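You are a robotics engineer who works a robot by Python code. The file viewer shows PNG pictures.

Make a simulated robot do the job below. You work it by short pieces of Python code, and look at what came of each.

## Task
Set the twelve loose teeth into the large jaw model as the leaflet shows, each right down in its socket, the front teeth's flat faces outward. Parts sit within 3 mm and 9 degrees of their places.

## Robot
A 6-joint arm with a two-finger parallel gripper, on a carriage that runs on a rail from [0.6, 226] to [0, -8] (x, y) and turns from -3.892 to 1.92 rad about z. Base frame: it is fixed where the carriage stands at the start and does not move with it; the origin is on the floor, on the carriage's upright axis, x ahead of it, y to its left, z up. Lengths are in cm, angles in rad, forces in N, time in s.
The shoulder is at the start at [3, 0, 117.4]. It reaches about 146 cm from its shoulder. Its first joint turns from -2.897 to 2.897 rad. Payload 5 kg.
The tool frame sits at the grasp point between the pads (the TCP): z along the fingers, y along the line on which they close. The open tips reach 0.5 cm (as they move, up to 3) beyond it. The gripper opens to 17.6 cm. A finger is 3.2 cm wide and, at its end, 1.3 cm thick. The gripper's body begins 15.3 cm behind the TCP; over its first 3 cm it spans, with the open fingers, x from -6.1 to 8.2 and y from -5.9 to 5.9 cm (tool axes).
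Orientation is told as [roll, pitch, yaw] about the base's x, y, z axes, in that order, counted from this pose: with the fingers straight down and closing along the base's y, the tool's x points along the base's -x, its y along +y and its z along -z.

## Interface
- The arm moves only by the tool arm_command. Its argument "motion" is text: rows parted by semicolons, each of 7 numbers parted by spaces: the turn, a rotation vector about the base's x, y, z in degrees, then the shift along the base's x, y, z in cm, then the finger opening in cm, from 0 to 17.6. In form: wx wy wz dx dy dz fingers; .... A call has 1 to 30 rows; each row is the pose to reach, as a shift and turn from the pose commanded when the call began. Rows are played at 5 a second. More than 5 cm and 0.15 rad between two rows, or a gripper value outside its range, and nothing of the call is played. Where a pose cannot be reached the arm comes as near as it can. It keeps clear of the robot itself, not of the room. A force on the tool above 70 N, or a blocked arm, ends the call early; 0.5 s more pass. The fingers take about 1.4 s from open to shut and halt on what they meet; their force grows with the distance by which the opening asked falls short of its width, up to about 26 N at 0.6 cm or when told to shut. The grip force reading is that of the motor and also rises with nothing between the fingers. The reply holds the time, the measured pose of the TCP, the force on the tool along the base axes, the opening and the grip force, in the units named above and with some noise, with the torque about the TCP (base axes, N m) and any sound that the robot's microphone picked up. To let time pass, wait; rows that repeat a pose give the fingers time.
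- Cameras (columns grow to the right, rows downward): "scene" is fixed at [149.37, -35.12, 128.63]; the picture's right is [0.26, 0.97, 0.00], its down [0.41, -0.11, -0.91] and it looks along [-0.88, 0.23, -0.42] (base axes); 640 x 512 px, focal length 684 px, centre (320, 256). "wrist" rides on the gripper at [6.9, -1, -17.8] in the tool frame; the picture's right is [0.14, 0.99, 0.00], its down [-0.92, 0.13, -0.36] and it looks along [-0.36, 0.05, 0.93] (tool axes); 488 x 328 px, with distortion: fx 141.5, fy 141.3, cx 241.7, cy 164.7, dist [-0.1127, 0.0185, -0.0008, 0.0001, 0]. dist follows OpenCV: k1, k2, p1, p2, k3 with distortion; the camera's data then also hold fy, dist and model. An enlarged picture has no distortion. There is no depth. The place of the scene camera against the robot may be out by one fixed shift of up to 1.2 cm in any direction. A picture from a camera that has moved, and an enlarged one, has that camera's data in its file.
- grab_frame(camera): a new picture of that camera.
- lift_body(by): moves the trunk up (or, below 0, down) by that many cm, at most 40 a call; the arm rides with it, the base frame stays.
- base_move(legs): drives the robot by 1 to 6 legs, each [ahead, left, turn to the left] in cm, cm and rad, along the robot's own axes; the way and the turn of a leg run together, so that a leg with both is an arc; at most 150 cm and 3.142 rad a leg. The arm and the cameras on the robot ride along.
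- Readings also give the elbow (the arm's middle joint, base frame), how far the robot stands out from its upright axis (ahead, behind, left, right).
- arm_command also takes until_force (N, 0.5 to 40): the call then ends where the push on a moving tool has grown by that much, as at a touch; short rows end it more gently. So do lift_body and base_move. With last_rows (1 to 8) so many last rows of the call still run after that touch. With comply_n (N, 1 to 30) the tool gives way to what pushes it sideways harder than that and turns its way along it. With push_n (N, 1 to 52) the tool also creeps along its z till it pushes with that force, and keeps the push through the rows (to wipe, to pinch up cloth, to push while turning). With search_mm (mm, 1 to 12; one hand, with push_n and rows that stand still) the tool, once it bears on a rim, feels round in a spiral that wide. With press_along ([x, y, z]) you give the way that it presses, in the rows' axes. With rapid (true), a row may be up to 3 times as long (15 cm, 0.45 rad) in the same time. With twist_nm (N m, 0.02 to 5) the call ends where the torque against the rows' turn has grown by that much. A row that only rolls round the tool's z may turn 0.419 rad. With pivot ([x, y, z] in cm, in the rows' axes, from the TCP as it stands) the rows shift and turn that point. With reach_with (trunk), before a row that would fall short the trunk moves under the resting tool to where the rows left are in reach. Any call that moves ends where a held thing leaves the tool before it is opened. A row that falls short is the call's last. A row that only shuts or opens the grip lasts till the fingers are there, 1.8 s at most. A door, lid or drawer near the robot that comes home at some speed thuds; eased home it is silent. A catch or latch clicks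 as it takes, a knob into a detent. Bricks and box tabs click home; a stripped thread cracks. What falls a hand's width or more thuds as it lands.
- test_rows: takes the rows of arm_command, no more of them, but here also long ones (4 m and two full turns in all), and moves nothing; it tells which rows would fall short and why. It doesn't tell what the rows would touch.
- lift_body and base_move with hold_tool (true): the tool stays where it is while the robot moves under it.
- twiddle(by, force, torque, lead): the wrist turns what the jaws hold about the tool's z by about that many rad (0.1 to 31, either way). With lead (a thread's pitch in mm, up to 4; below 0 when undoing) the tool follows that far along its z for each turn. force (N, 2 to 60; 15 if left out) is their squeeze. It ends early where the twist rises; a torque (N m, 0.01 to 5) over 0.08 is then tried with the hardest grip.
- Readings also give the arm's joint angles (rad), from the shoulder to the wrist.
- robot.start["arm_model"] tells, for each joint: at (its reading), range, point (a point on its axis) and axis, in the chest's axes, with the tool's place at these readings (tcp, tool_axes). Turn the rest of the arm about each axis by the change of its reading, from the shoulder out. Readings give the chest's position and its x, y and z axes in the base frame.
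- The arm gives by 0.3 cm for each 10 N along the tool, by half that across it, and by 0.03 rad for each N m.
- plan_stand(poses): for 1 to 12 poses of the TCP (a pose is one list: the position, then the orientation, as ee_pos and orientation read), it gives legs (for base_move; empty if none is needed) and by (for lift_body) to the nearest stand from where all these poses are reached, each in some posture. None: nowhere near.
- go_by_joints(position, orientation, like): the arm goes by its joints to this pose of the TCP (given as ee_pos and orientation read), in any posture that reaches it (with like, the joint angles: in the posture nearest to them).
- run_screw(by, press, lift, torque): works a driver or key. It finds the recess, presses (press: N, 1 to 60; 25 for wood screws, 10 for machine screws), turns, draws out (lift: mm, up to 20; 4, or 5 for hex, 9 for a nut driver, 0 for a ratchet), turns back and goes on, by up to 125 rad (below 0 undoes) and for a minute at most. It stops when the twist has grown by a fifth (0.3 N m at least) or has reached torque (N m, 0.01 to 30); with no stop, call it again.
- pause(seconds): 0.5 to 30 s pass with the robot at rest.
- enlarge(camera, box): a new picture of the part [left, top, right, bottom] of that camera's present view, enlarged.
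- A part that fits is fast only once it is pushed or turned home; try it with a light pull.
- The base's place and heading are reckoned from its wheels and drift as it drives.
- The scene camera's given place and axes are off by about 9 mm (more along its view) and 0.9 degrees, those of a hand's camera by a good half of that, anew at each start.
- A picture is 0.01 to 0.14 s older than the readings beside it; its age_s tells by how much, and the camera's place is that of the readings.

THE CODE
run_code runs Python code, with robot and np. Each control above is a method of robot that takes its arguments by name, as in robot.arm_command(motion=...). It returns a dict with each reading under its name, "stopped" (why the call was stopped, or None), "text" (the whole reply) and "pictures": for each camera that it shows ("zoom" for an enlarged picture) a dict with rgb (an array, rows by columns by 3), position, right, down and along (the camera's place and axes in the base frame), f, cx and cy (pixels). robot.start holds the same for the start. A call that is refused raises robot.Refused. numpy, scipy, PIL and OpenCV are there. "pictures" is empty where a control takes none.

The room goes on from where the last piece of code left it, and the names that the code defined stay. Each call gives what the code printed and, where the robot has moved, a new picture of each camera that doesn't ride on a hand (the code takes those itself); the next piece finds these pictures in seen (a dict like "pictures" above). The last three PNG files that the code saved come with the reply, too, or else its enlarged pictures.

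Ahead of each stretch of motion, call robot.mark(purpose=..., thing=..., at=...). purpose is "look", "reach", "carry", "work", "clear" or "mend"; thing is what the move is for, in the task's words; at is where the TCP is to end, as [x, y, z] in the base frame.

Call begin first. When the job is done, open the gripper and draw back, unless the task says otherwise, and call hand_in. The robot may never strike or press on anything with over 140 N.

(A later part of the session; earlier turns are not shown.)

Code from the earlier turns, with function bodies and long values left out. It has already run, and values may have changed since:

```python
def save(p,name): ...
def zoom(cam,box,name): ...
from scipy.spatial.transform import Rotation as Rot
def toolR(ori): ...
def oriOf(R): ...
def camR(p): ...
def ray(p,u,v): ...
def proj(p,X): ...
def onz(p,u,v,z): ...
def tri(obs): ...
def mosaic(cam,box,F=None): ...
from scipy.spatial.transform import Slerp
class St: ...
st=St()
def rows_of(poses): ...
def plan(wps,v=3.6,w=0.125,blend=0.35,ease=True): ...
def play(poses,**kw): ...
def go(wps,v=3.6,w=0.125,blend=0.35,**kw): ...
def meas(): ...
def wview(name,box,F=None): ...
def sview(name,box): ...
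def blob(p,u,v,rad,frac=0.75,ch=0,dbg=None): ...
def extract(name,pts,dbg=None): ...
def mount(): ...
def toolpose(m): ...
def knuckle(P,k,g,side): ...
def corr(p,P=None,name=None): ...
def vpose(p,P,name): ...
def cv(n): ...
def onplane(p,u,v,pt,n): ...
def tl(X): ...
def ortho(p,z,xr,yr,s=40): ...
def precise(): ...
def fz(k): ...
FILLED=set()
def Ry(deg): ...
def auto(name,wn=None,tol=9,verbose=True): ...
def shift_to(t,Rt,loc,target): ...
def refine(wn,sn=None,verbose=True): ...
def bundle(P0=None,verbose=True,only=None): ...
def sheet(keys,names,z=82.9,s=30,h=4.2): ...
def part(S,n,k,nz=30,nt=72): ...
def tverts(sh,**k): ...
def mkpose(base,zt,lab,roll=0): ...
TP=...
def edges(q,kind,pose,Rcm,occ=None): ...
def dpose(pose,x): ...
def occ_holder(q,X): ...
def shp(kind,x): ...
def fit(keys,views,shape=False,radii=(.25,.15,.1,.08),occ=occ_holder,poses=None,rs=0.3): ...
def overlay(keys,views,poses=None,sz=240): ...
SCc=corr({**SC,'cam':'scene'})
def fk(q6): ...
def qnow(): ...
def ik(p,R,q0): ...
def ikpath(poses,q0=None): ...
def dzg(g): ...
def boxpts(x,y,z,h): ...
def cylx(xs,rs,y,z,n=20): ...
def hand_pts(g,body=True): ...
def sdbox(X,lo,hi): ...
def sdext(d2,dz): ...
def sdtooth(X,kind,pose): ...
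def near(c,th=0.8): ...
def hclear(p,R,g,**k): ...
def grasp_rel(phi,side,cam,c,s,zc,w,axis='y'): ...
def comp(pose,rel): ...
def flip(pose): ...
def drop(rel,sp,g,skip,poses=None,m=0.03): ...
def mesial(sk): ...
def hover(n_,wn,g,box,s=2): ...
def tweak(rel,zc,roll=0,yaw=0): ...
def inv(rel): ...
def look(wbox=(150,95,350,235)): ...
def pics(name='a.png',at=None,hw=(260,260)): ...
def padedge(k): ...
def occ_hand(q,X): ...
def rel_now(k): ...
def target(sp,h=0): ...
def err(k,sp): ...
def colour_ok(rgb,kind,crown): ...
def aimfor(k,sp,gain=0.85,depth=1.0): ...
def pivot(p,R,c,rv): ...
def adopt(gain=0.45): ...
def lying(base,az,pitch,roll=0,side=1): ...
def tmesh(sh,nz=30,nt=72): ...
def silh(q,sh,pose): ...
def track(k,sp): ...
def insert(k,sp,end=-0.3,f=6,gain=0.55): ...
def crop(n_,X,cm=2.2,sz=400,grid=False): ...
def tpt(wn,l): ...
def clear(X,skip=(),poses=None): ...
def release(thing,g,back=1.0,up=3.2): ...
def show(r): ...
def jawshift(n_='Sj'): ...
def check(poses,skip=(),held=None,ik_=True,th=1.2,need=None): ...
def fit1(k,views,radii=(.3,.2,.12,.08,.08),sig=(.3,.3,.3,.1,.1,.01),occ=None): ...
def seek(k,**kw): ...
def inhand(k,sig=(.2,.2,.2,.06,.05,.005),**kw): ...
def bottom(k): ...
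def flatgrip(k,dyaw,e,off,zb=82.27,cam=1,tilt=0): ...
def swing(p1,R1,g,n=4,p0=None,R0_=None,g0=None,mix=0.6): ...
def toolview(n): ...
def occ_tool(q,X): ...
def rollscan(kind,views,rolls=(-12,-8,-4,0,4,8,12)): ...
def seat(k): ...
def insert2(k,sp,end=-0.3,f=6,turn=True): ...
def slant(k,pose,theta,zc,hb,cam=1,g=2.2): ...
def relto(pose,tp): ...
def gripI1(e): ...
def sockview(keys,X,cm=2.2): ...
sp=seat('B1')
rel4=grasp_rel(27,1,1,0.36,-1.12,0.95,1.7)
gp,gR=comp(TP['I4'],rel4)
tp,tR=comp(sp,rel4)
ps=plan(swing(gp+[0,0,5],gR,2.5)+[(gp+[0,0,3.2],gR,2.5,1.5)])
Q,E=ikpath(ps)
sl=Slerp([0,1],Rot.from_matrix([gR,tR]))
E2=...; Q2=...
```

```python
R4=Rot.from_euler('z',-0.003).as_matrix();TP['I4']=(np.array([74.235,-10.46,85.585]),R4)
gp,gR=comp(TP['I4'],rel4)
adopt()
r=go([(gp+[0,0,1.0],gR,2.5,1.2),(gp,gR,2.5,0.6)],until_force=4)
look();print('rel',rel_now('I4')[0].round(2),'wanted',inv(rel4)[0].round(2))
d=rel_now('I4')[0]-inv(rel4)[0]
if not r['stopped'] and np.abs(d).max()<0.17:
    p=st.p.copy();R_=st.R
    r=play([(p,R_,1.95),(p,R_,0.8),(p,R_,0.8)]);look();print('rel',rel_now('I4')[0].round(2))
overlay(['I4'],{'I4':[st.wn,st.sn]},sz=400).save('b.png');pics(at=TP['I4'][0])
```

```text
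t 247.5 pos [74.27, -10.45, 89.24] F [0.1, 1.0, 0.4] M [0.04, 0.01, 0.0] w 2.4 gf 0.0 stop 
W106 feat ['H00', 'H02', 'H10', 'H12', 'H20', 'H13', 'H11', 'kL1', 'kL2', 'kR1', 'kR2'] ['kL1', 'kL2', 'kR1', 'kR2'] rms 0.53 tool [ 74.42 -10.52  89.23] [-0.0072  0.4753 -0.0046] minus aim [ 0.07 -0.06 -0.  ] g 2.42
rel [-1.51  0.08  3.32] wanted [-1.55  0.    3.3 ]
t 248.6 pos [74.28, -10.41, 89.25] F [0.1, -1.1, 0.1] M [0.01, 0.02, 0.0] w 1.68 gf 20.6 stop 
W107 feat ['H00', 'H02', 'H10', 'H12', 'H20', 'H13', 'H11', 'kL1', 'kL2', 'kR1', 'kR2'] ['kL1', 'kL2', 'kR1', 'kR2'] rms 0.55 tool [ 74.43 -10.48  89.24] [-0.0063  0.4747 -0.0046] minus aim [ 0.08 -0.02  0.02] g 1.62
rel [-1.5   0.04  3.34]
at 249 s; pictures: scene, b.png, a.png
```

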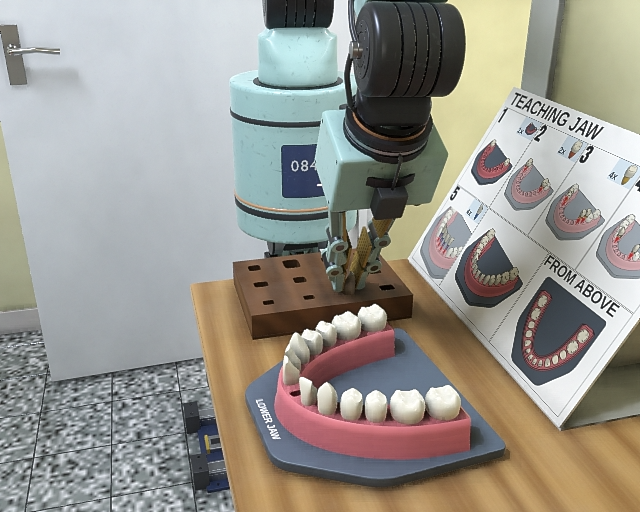

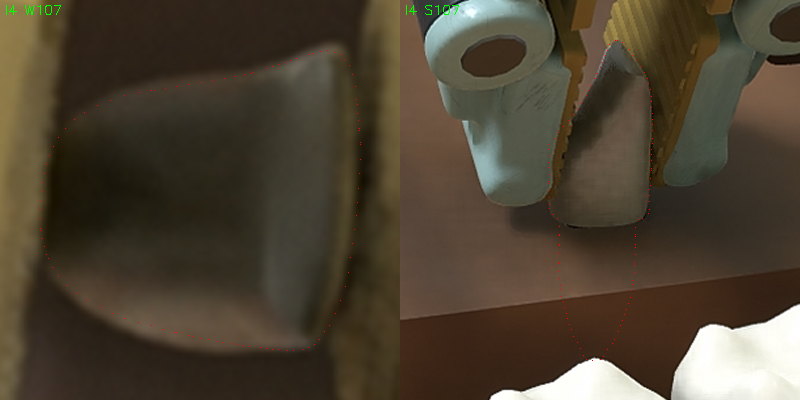

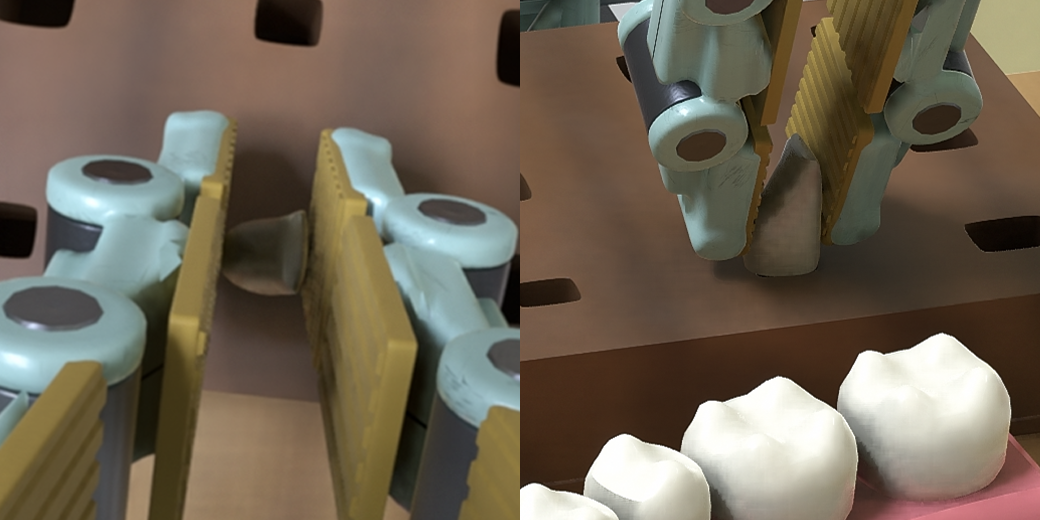

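```python
st.held=rel_now('I4')
p1,R1=target(sp);p0=st.p.copy();R0=st.R;g=0.8
wps=[(p0+[0,0,1.5],R0,g,1.0),(p0+[0,0,3.6],R0,g,1.6),(p0+[0,0,5.2],R0,g,2.5)]
sl=Slerp([0,1],Rot.from_matrix([R0,R1]))
for s in [0.12,0.3,0.5,0.75,1.0]:
    pp=p0+(p1-p0)*s;pp[2]=p1[2]+{0.12:6.6,0.3:7.6,0.5:7.8,0.75:7.7,1.0:7.3}[s]
    wps.append((pp,sl(s).as_matrix(),g))
wps+=[(p1+[0,0,5.6],R1,g,1.6),(p1+[0,0,4.0],R1,g,1.0)]
ps=plan(wps,w=0.135)
m=check(ps,skip=('I4',),held=('I',st.held,1.7))
check(ps[5:],skip=('I4',),held=('I',st.held,1.7),th=6)
check(ps[5:-4],skip=('I4',),held=('I',st.held,1.7),th=6)
Q,E=ikpath(ps);print(Q[::3].round(2))
```

```text
29 rows {'table': (1.16, 0), 'holder': (-2.44, 0), 'gum': (1.05, 28), 'I1': (0.98, 28), 'I2': (0.96, 28)}
  ik err 0.0 max dq 0.13 end [0.33 0.81 1.69 0.84 0.36 1.79] margin 0.72
24 rows {'table': (5.78, 23), 'holder': (4.17, 0), 'plate': (4.4, 23), 'gum': (1.05, 23), 'M1': (2.07, 9), 'M3': (3.37, 6), 'P3': (1.62, 11), 'P4': (1.63, 13), 'C2': (1.72, 15), 'I3': (1.5, 21), 'I1': (0.98, 23), 'I2': (0.96, 23), 'C1': (1.52, 23), 'P1': (3.03, 23), 'P2': (4.62, 23)}
  ik err 0.0 max dq 0.13 end [0.33 0.81 1.69 0.84 0.36 1.79] margin 0.72
20 rows {'holder': (4.17, 0), 'gum': (4.41, 19), 'M1': (2.07, 9), 'M3': (3.37, 6), 'P3': (1.62, 11), 'P4': (1.63, 13), 'C2': (1.72, 15), 'I3': (1.61, 17), 'I1': (1.68, 17), 'I2': (1.83, 19), 'C1': (3.03, 19), 'P1': (4.66, 19)}
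  ik err 0.0 max dq 0.13 end [0.34 0.77 1.68 0.79 0.44 1.75] margin 0.72
[[ 0.12  0.92  1.55 -0.06  1.14 -0.08]
 [ 0.12  0.87  1.54 -0.06  1.2  -0.08]
 [ 0.2   0.87  1.45  0.09  1.28  0.15]
 [ 0.27  0.88  1.42  0.24  1.27  0.4 ]
 [ 0.33  0.87  1.43  0.38  1.19  0.65]
 [ 0.37  0.85  1.49  0.52  1.05  0.9 ]
 [ 0.39  0.82  1.56  0.64  0.87  1.14]
 [ 0.38  0.79  1.63  0.75  0.66  1.4 ]
 [ 0.34  0.77  1.68  0.79  0.44  1.75]
 [ 0.33  0.8   1.69  0.83  0.36  1.8 ]]
at 249 s; pictures: none, as the robot has not moved
```

```python
robot.mark(purpose='carry',thing='fourth incisor',at=p1.tolist())
r=play(ps);track('I4',sp)
```

```text
t 255.0 pos [94.94, -22.37, 94.46] F [-0.5, 0.1, -0.1] M [0.01, 0.02, -0.02] w 1.68 gf 20.0 stop 
W108 feat ['kL1', 'kL2', 'kR1', 'kR2'] ['kL2', 'kR1', 'kR2'] rms 0.75 tool [ 95.08 -22.53  94.52] [-0.0169  0.9475 -2.8891] minus aim [0.02 0.02 0.18] g 1.62
  tooth vs seat: base [0.02 0.04 4.19] tip [0.02 0.06 1.29] rot deg [ 0.3 -0.  -0.2]
at 255 s; pictures: scene, b.png, a.png
```

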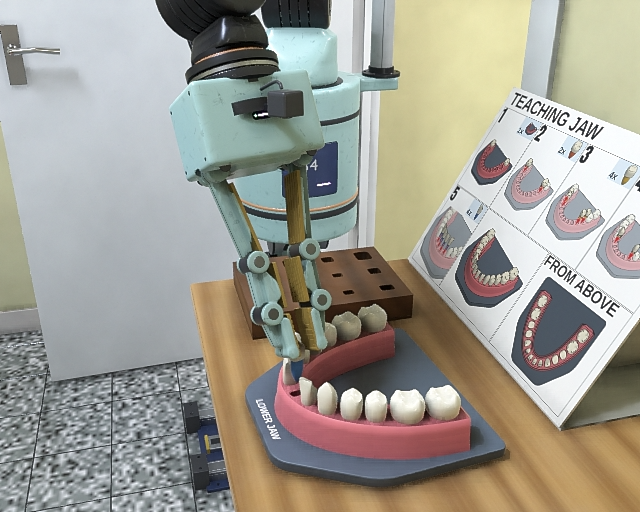

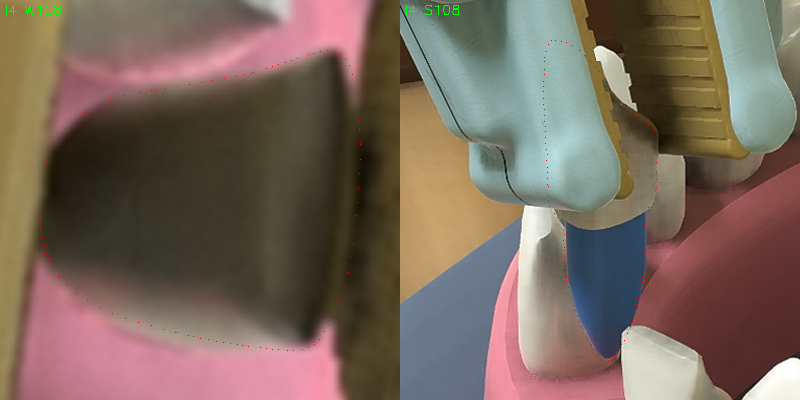

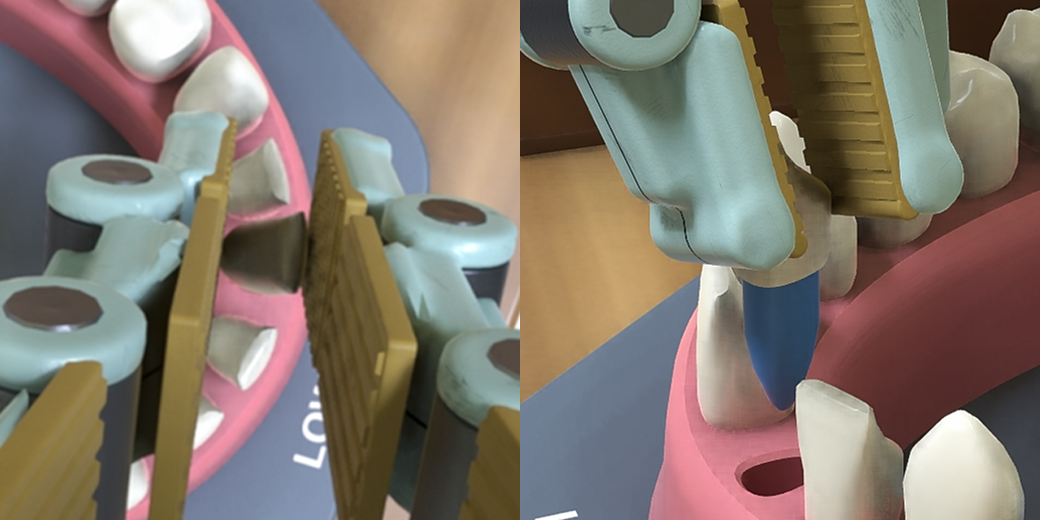

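```python
print('drop',drop(inv(st.held),sp,1.7,('I4',)))
r=insert2('I4',sp,end=0.2,f=5)
```

```text
drop 0.15
t 256.6 pos [94.92, -22.51, 91.92] F [-0.2, -0.6, 0.9] M [0.0, -0.01, -0.02] w 1.68 gf 20.2 stop 
W109 feat ['kL1', 'kL2', 'kR1', 'kR2'] ['kL2', 'kR1', 'kR2'] rms 0.24 tool [ 94.98 -22.5   92.02] [-0.0197  0.9471 -2.8902] minus aim [-0.07  0.07 -0.04] g 1.62
  tooth vs seat: base [-0.08  0.08  1.68] tip [-0.08  0.1  -1.22] rot deg [ 0.4  0.  -0.1]
t 257.9 pos [94.98, -22.52, 90.6] F [0.2, -1.0, -0.3] M [-0.07, -0.02, 0.01] w 1.68 gf 20.3 stop 
W110 feat ['kL1', 'kL2', 'kR1', 'kR2'] ['kL2', 'kR1', 'kR2'] rms 0.22 tool [ 95.06 -22.54  90.65] [-0.0184  0.9445 -2.8887] minus aim [-0.04  0.07  0.08] g 1.63
  tooth vs seat: base [-0.01  0.02  0.31] tip [-0.02  0.04 -2.59] rot deg [ 0.3  0.2 -0.1]
at 258 s; pictures: scene, b.png, a.png
```

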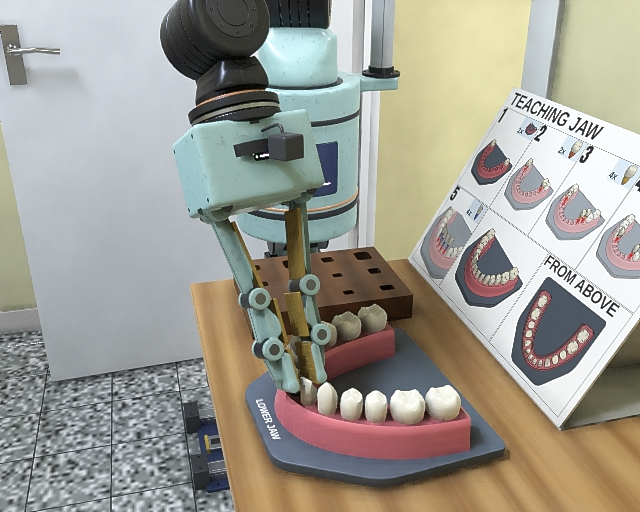

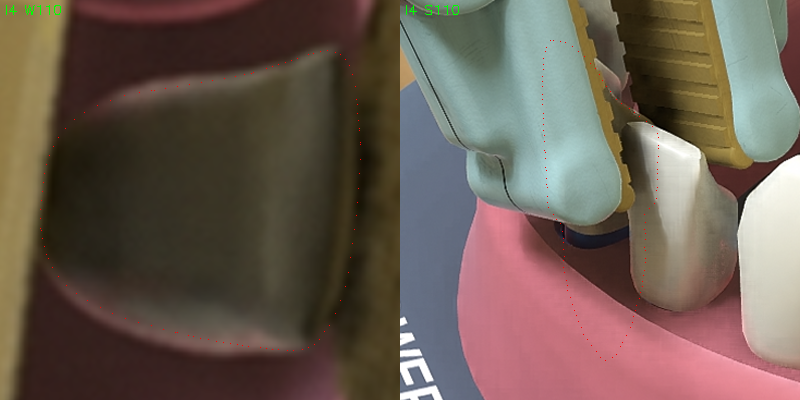

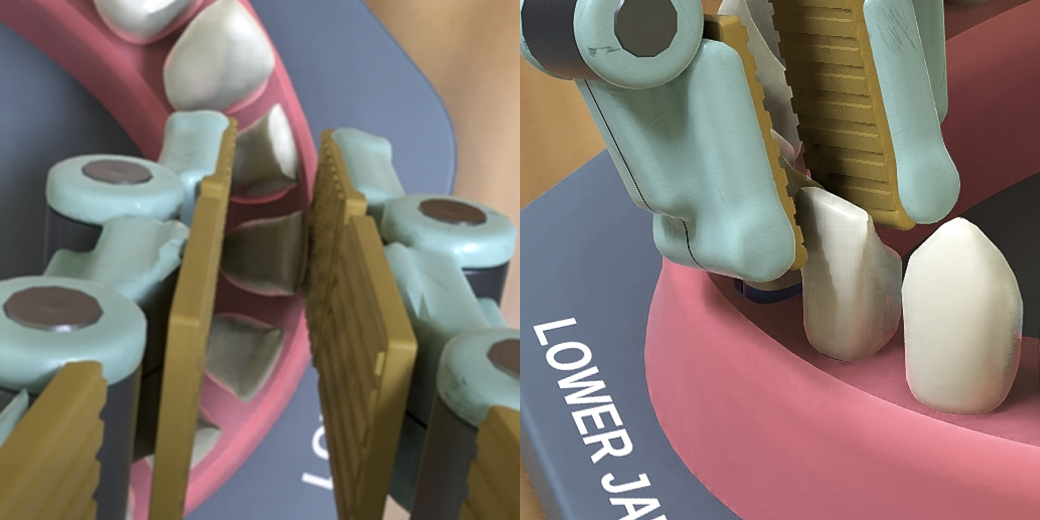

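```python
p=st.p.copy();R_=st.R;pe=p+[-3,-1,15]
robot.mark(purpose='clear',thing='fourth incisor',at=pe.tolist())
check([(p,R_,2.4)],ik_=False)
r=play([(p,R_,2.4)])
TP['I4']=sp;FILLED.add('B1');st.held=None
look();overlay(['I4'],{'I4':[st.wn,st.sn]},sz=400).save('b.png');pics(at=TP['I4'][0])
ps=plan([(p+[0,0,1.2],R_,2.4,1.2),(p+[0,0,4],R_,2.4,2.5),(pe,R_,6.0)]);check(ps)
```

```text
1 rows {'gum': (0.58, 0), 'C1': (0.57, 0), 'I1': (0.7, 0), 'I2': (0.27, 0), 'I4': (0.3, 0)}
t 258.6 pos [94.97, -22.5, 90.62] F [0.5, 0.8, -0.7] M [0.01, 0.0, -0.02] w 2.4 gf 0.0 stop 
W111 feat ['kL1', 'kL2', 'kR1', 'kR2'] ['kL2', 'kR1', 'kR2'] rms 0.19 tool [ 95.05 -22.52  90.67] [-0.0174  0.9449 -2.8879] minus aim [-0.05  0.09  0.09] g 2.42
7 rows {'gum': (1.1, 0), 'C1': (0.81, 0), 'I1': (0.85, 0), 'I2': (0.57, 0), 'I4': (0.35, 0)}
  ik err 0.0 max dq 0.06 end [0.36 0.66 1.71 0.65 0.46 1.98] margin 0.86
at 259 s; pictures: scene, b.png, a.png
```

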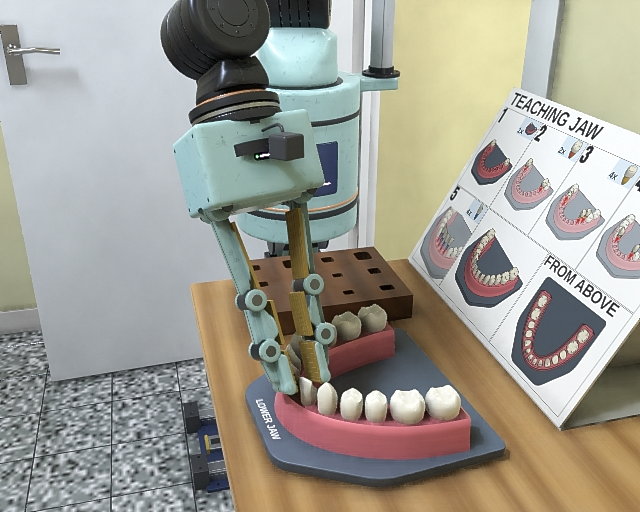

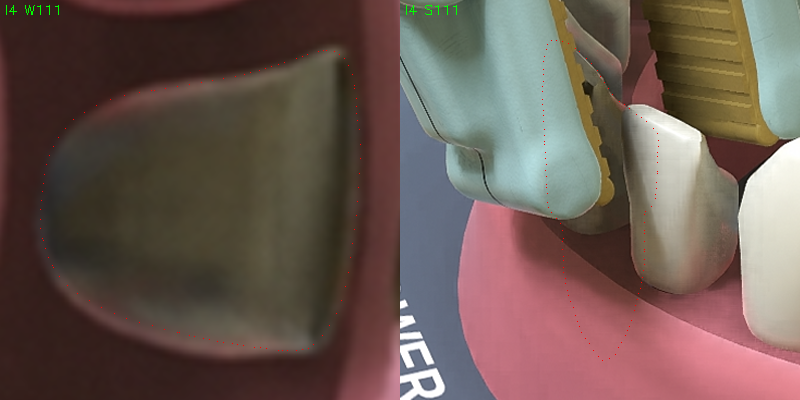

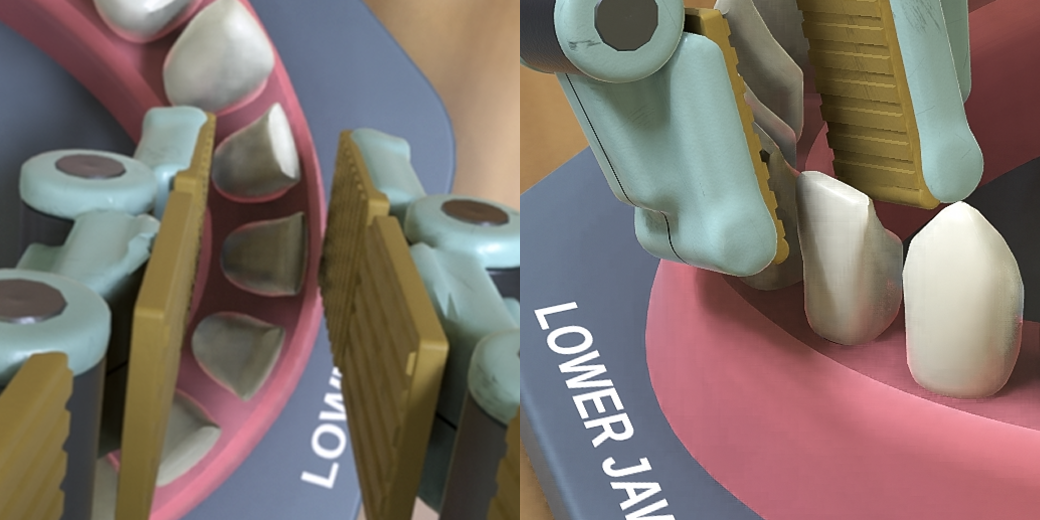

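```python
r=play(ps)
from PIL import Image
def zz(cam,box): return Image.fromarray(np.asarray(robot.enlarge(camera=cam,box=box)['pictures']['zoom']['rgb']).astype('uint8'))
a=zz('scene',[265,295,470,440]);a.save('a.png')
w=robot.grab_frame(camera='wrist')['pictures']['wrist']
zz('wrist',[130,70,330,260]).save('b.png')
zz('scene',[410,80,640,430]).save('c.png')
```

```text
t 260.4 pos [91.94, -23.57, 105.74] F [0.8, 0.0, -0.2] M [-0.03, 0.04, 0.01] w 6.01 gf 0.1 stop
at 260 s; pictures: scene, a.png, b.png, c.png
```

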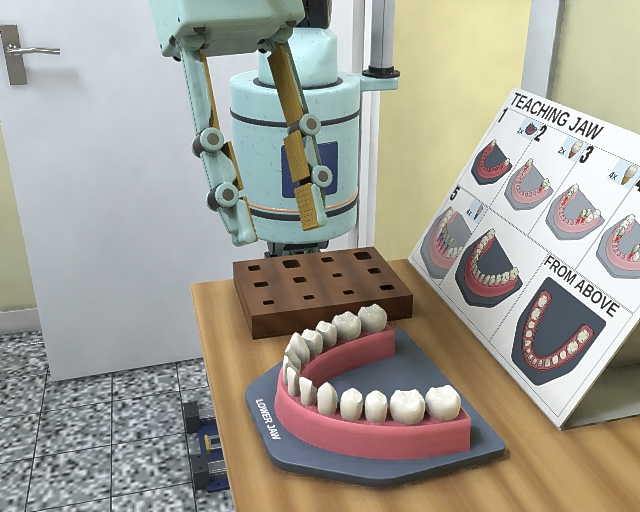

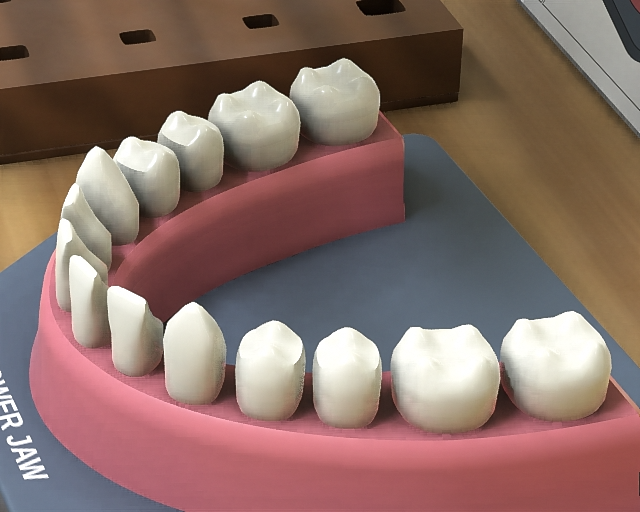

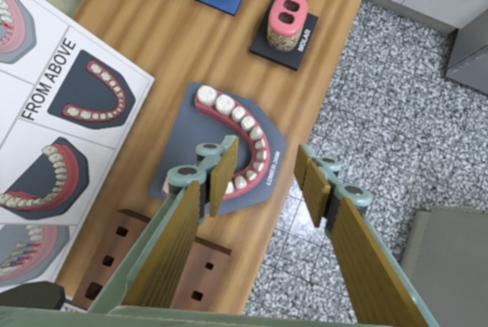

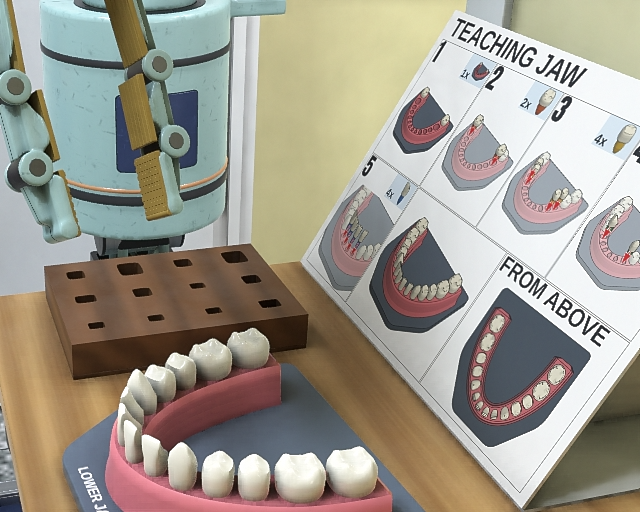

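```python
print({k:v[0].round(2) for k,v in TP.items()})
ims=[]
for k in TP:
    u,v=proj(SCc,TP[k][0]+[0,0,0.6]);sview('F'+k,[u-55,v-44,u+55,v+44])
    try: ims.append(overlay([k],{k:['F'+k]},sz=300))
    except Exception as e: print(k,e)
W=Image.new('RGB',(1500,900))
for i,im in enumerate(ims): W.paste(im.crop((0,0,300,300)),(300*(i%5),300*(i//5)))
W.save('a.png')
zz('wrist',[160,80,320,205]).resize((976,656),Image.BICUBIC).save('b.png')
zz('scene',[265,325,365,430]).save('c.png')
```

```text
{'P1': array([ 99.84, -18.2 ,  86.68]), 'P2': array([100.74, -16.01,  86.68]), 'P3': array([ 86.87, -17.09,  86.68]), 'P4': array([ 88.1 , -19.11,  86.68]), 'C1': array([ 98.58, -20.18,  86.68]), 'C2': array([ 89.65, -20.88,  86.68]), 'I1': array([ 93.3 , -22.67,  86.68]), 'I2': array([ 97.01, -21.66,  86.68]), 'I3': array([ 91.44, -22.1 ,  86.68]), 'I4': array([ 95.25, -22.52,  86.68]), 'M1': array([ 85.72, -14.36,  86.68]), 'M2': array([101.45, -13.13,  86.68]), 'M3': array([ 84.72, -11.  ,  86.62]), 'M4': array([101.93,  -9.65,  86.62])}
at 260 s; pictures: a.png, b.png, c.png
```

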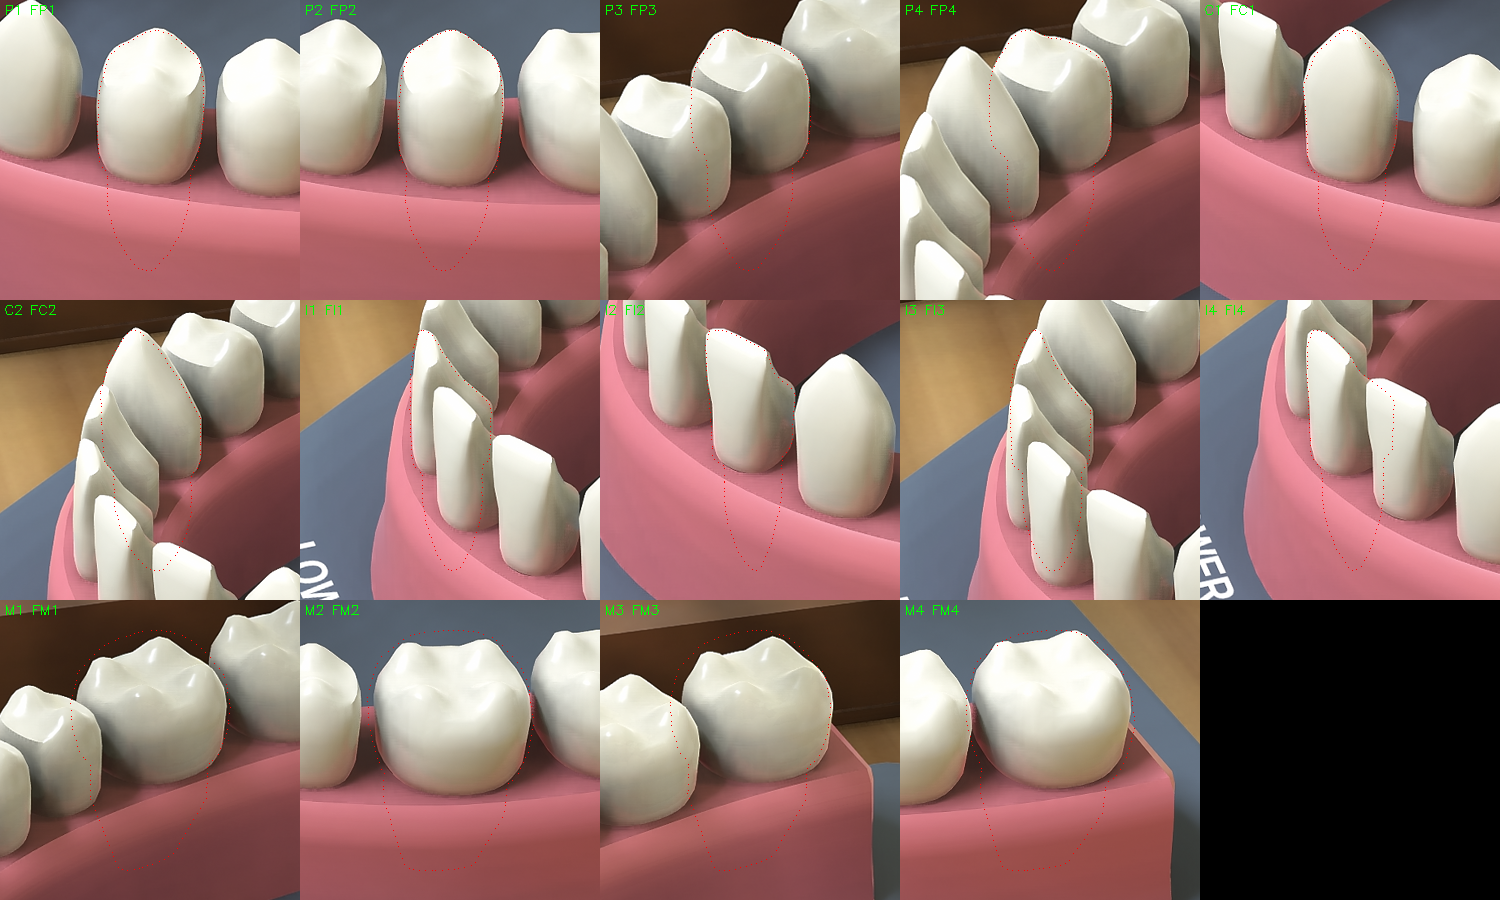

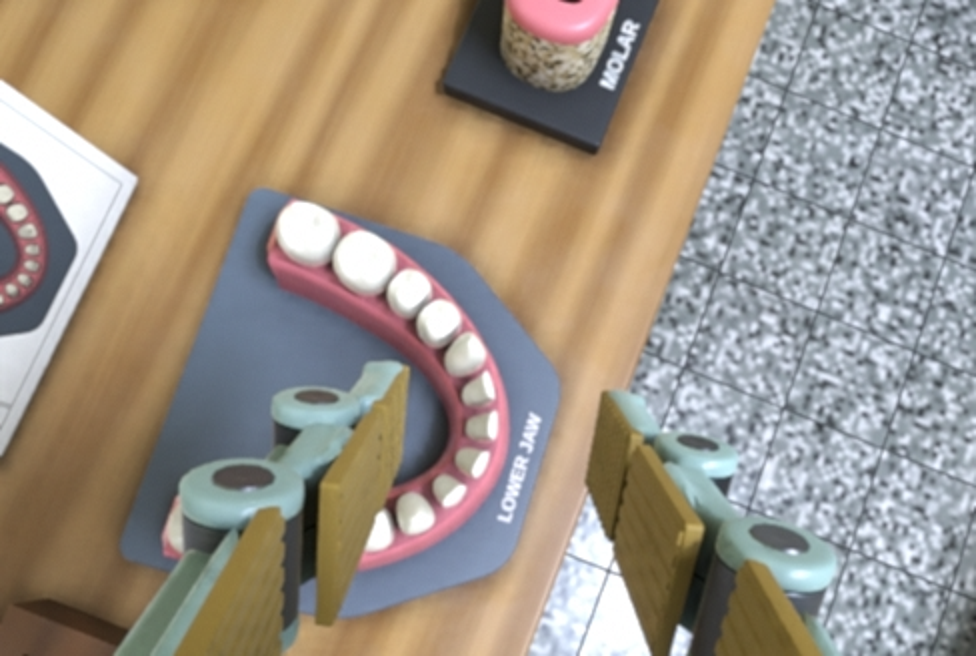

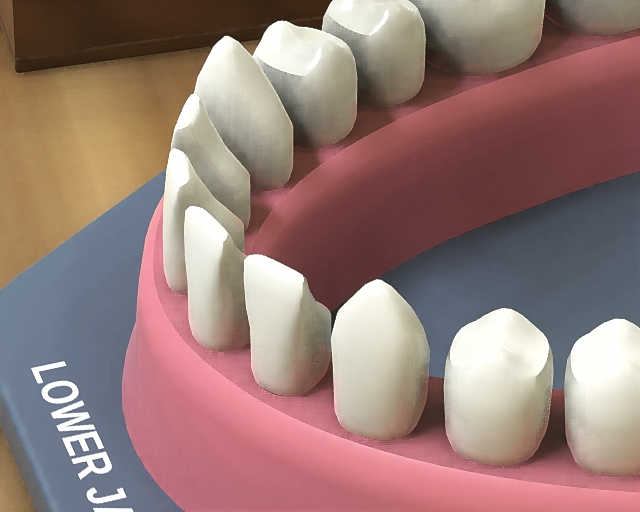

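Request:
hand_in()

```text
Handed in.
```

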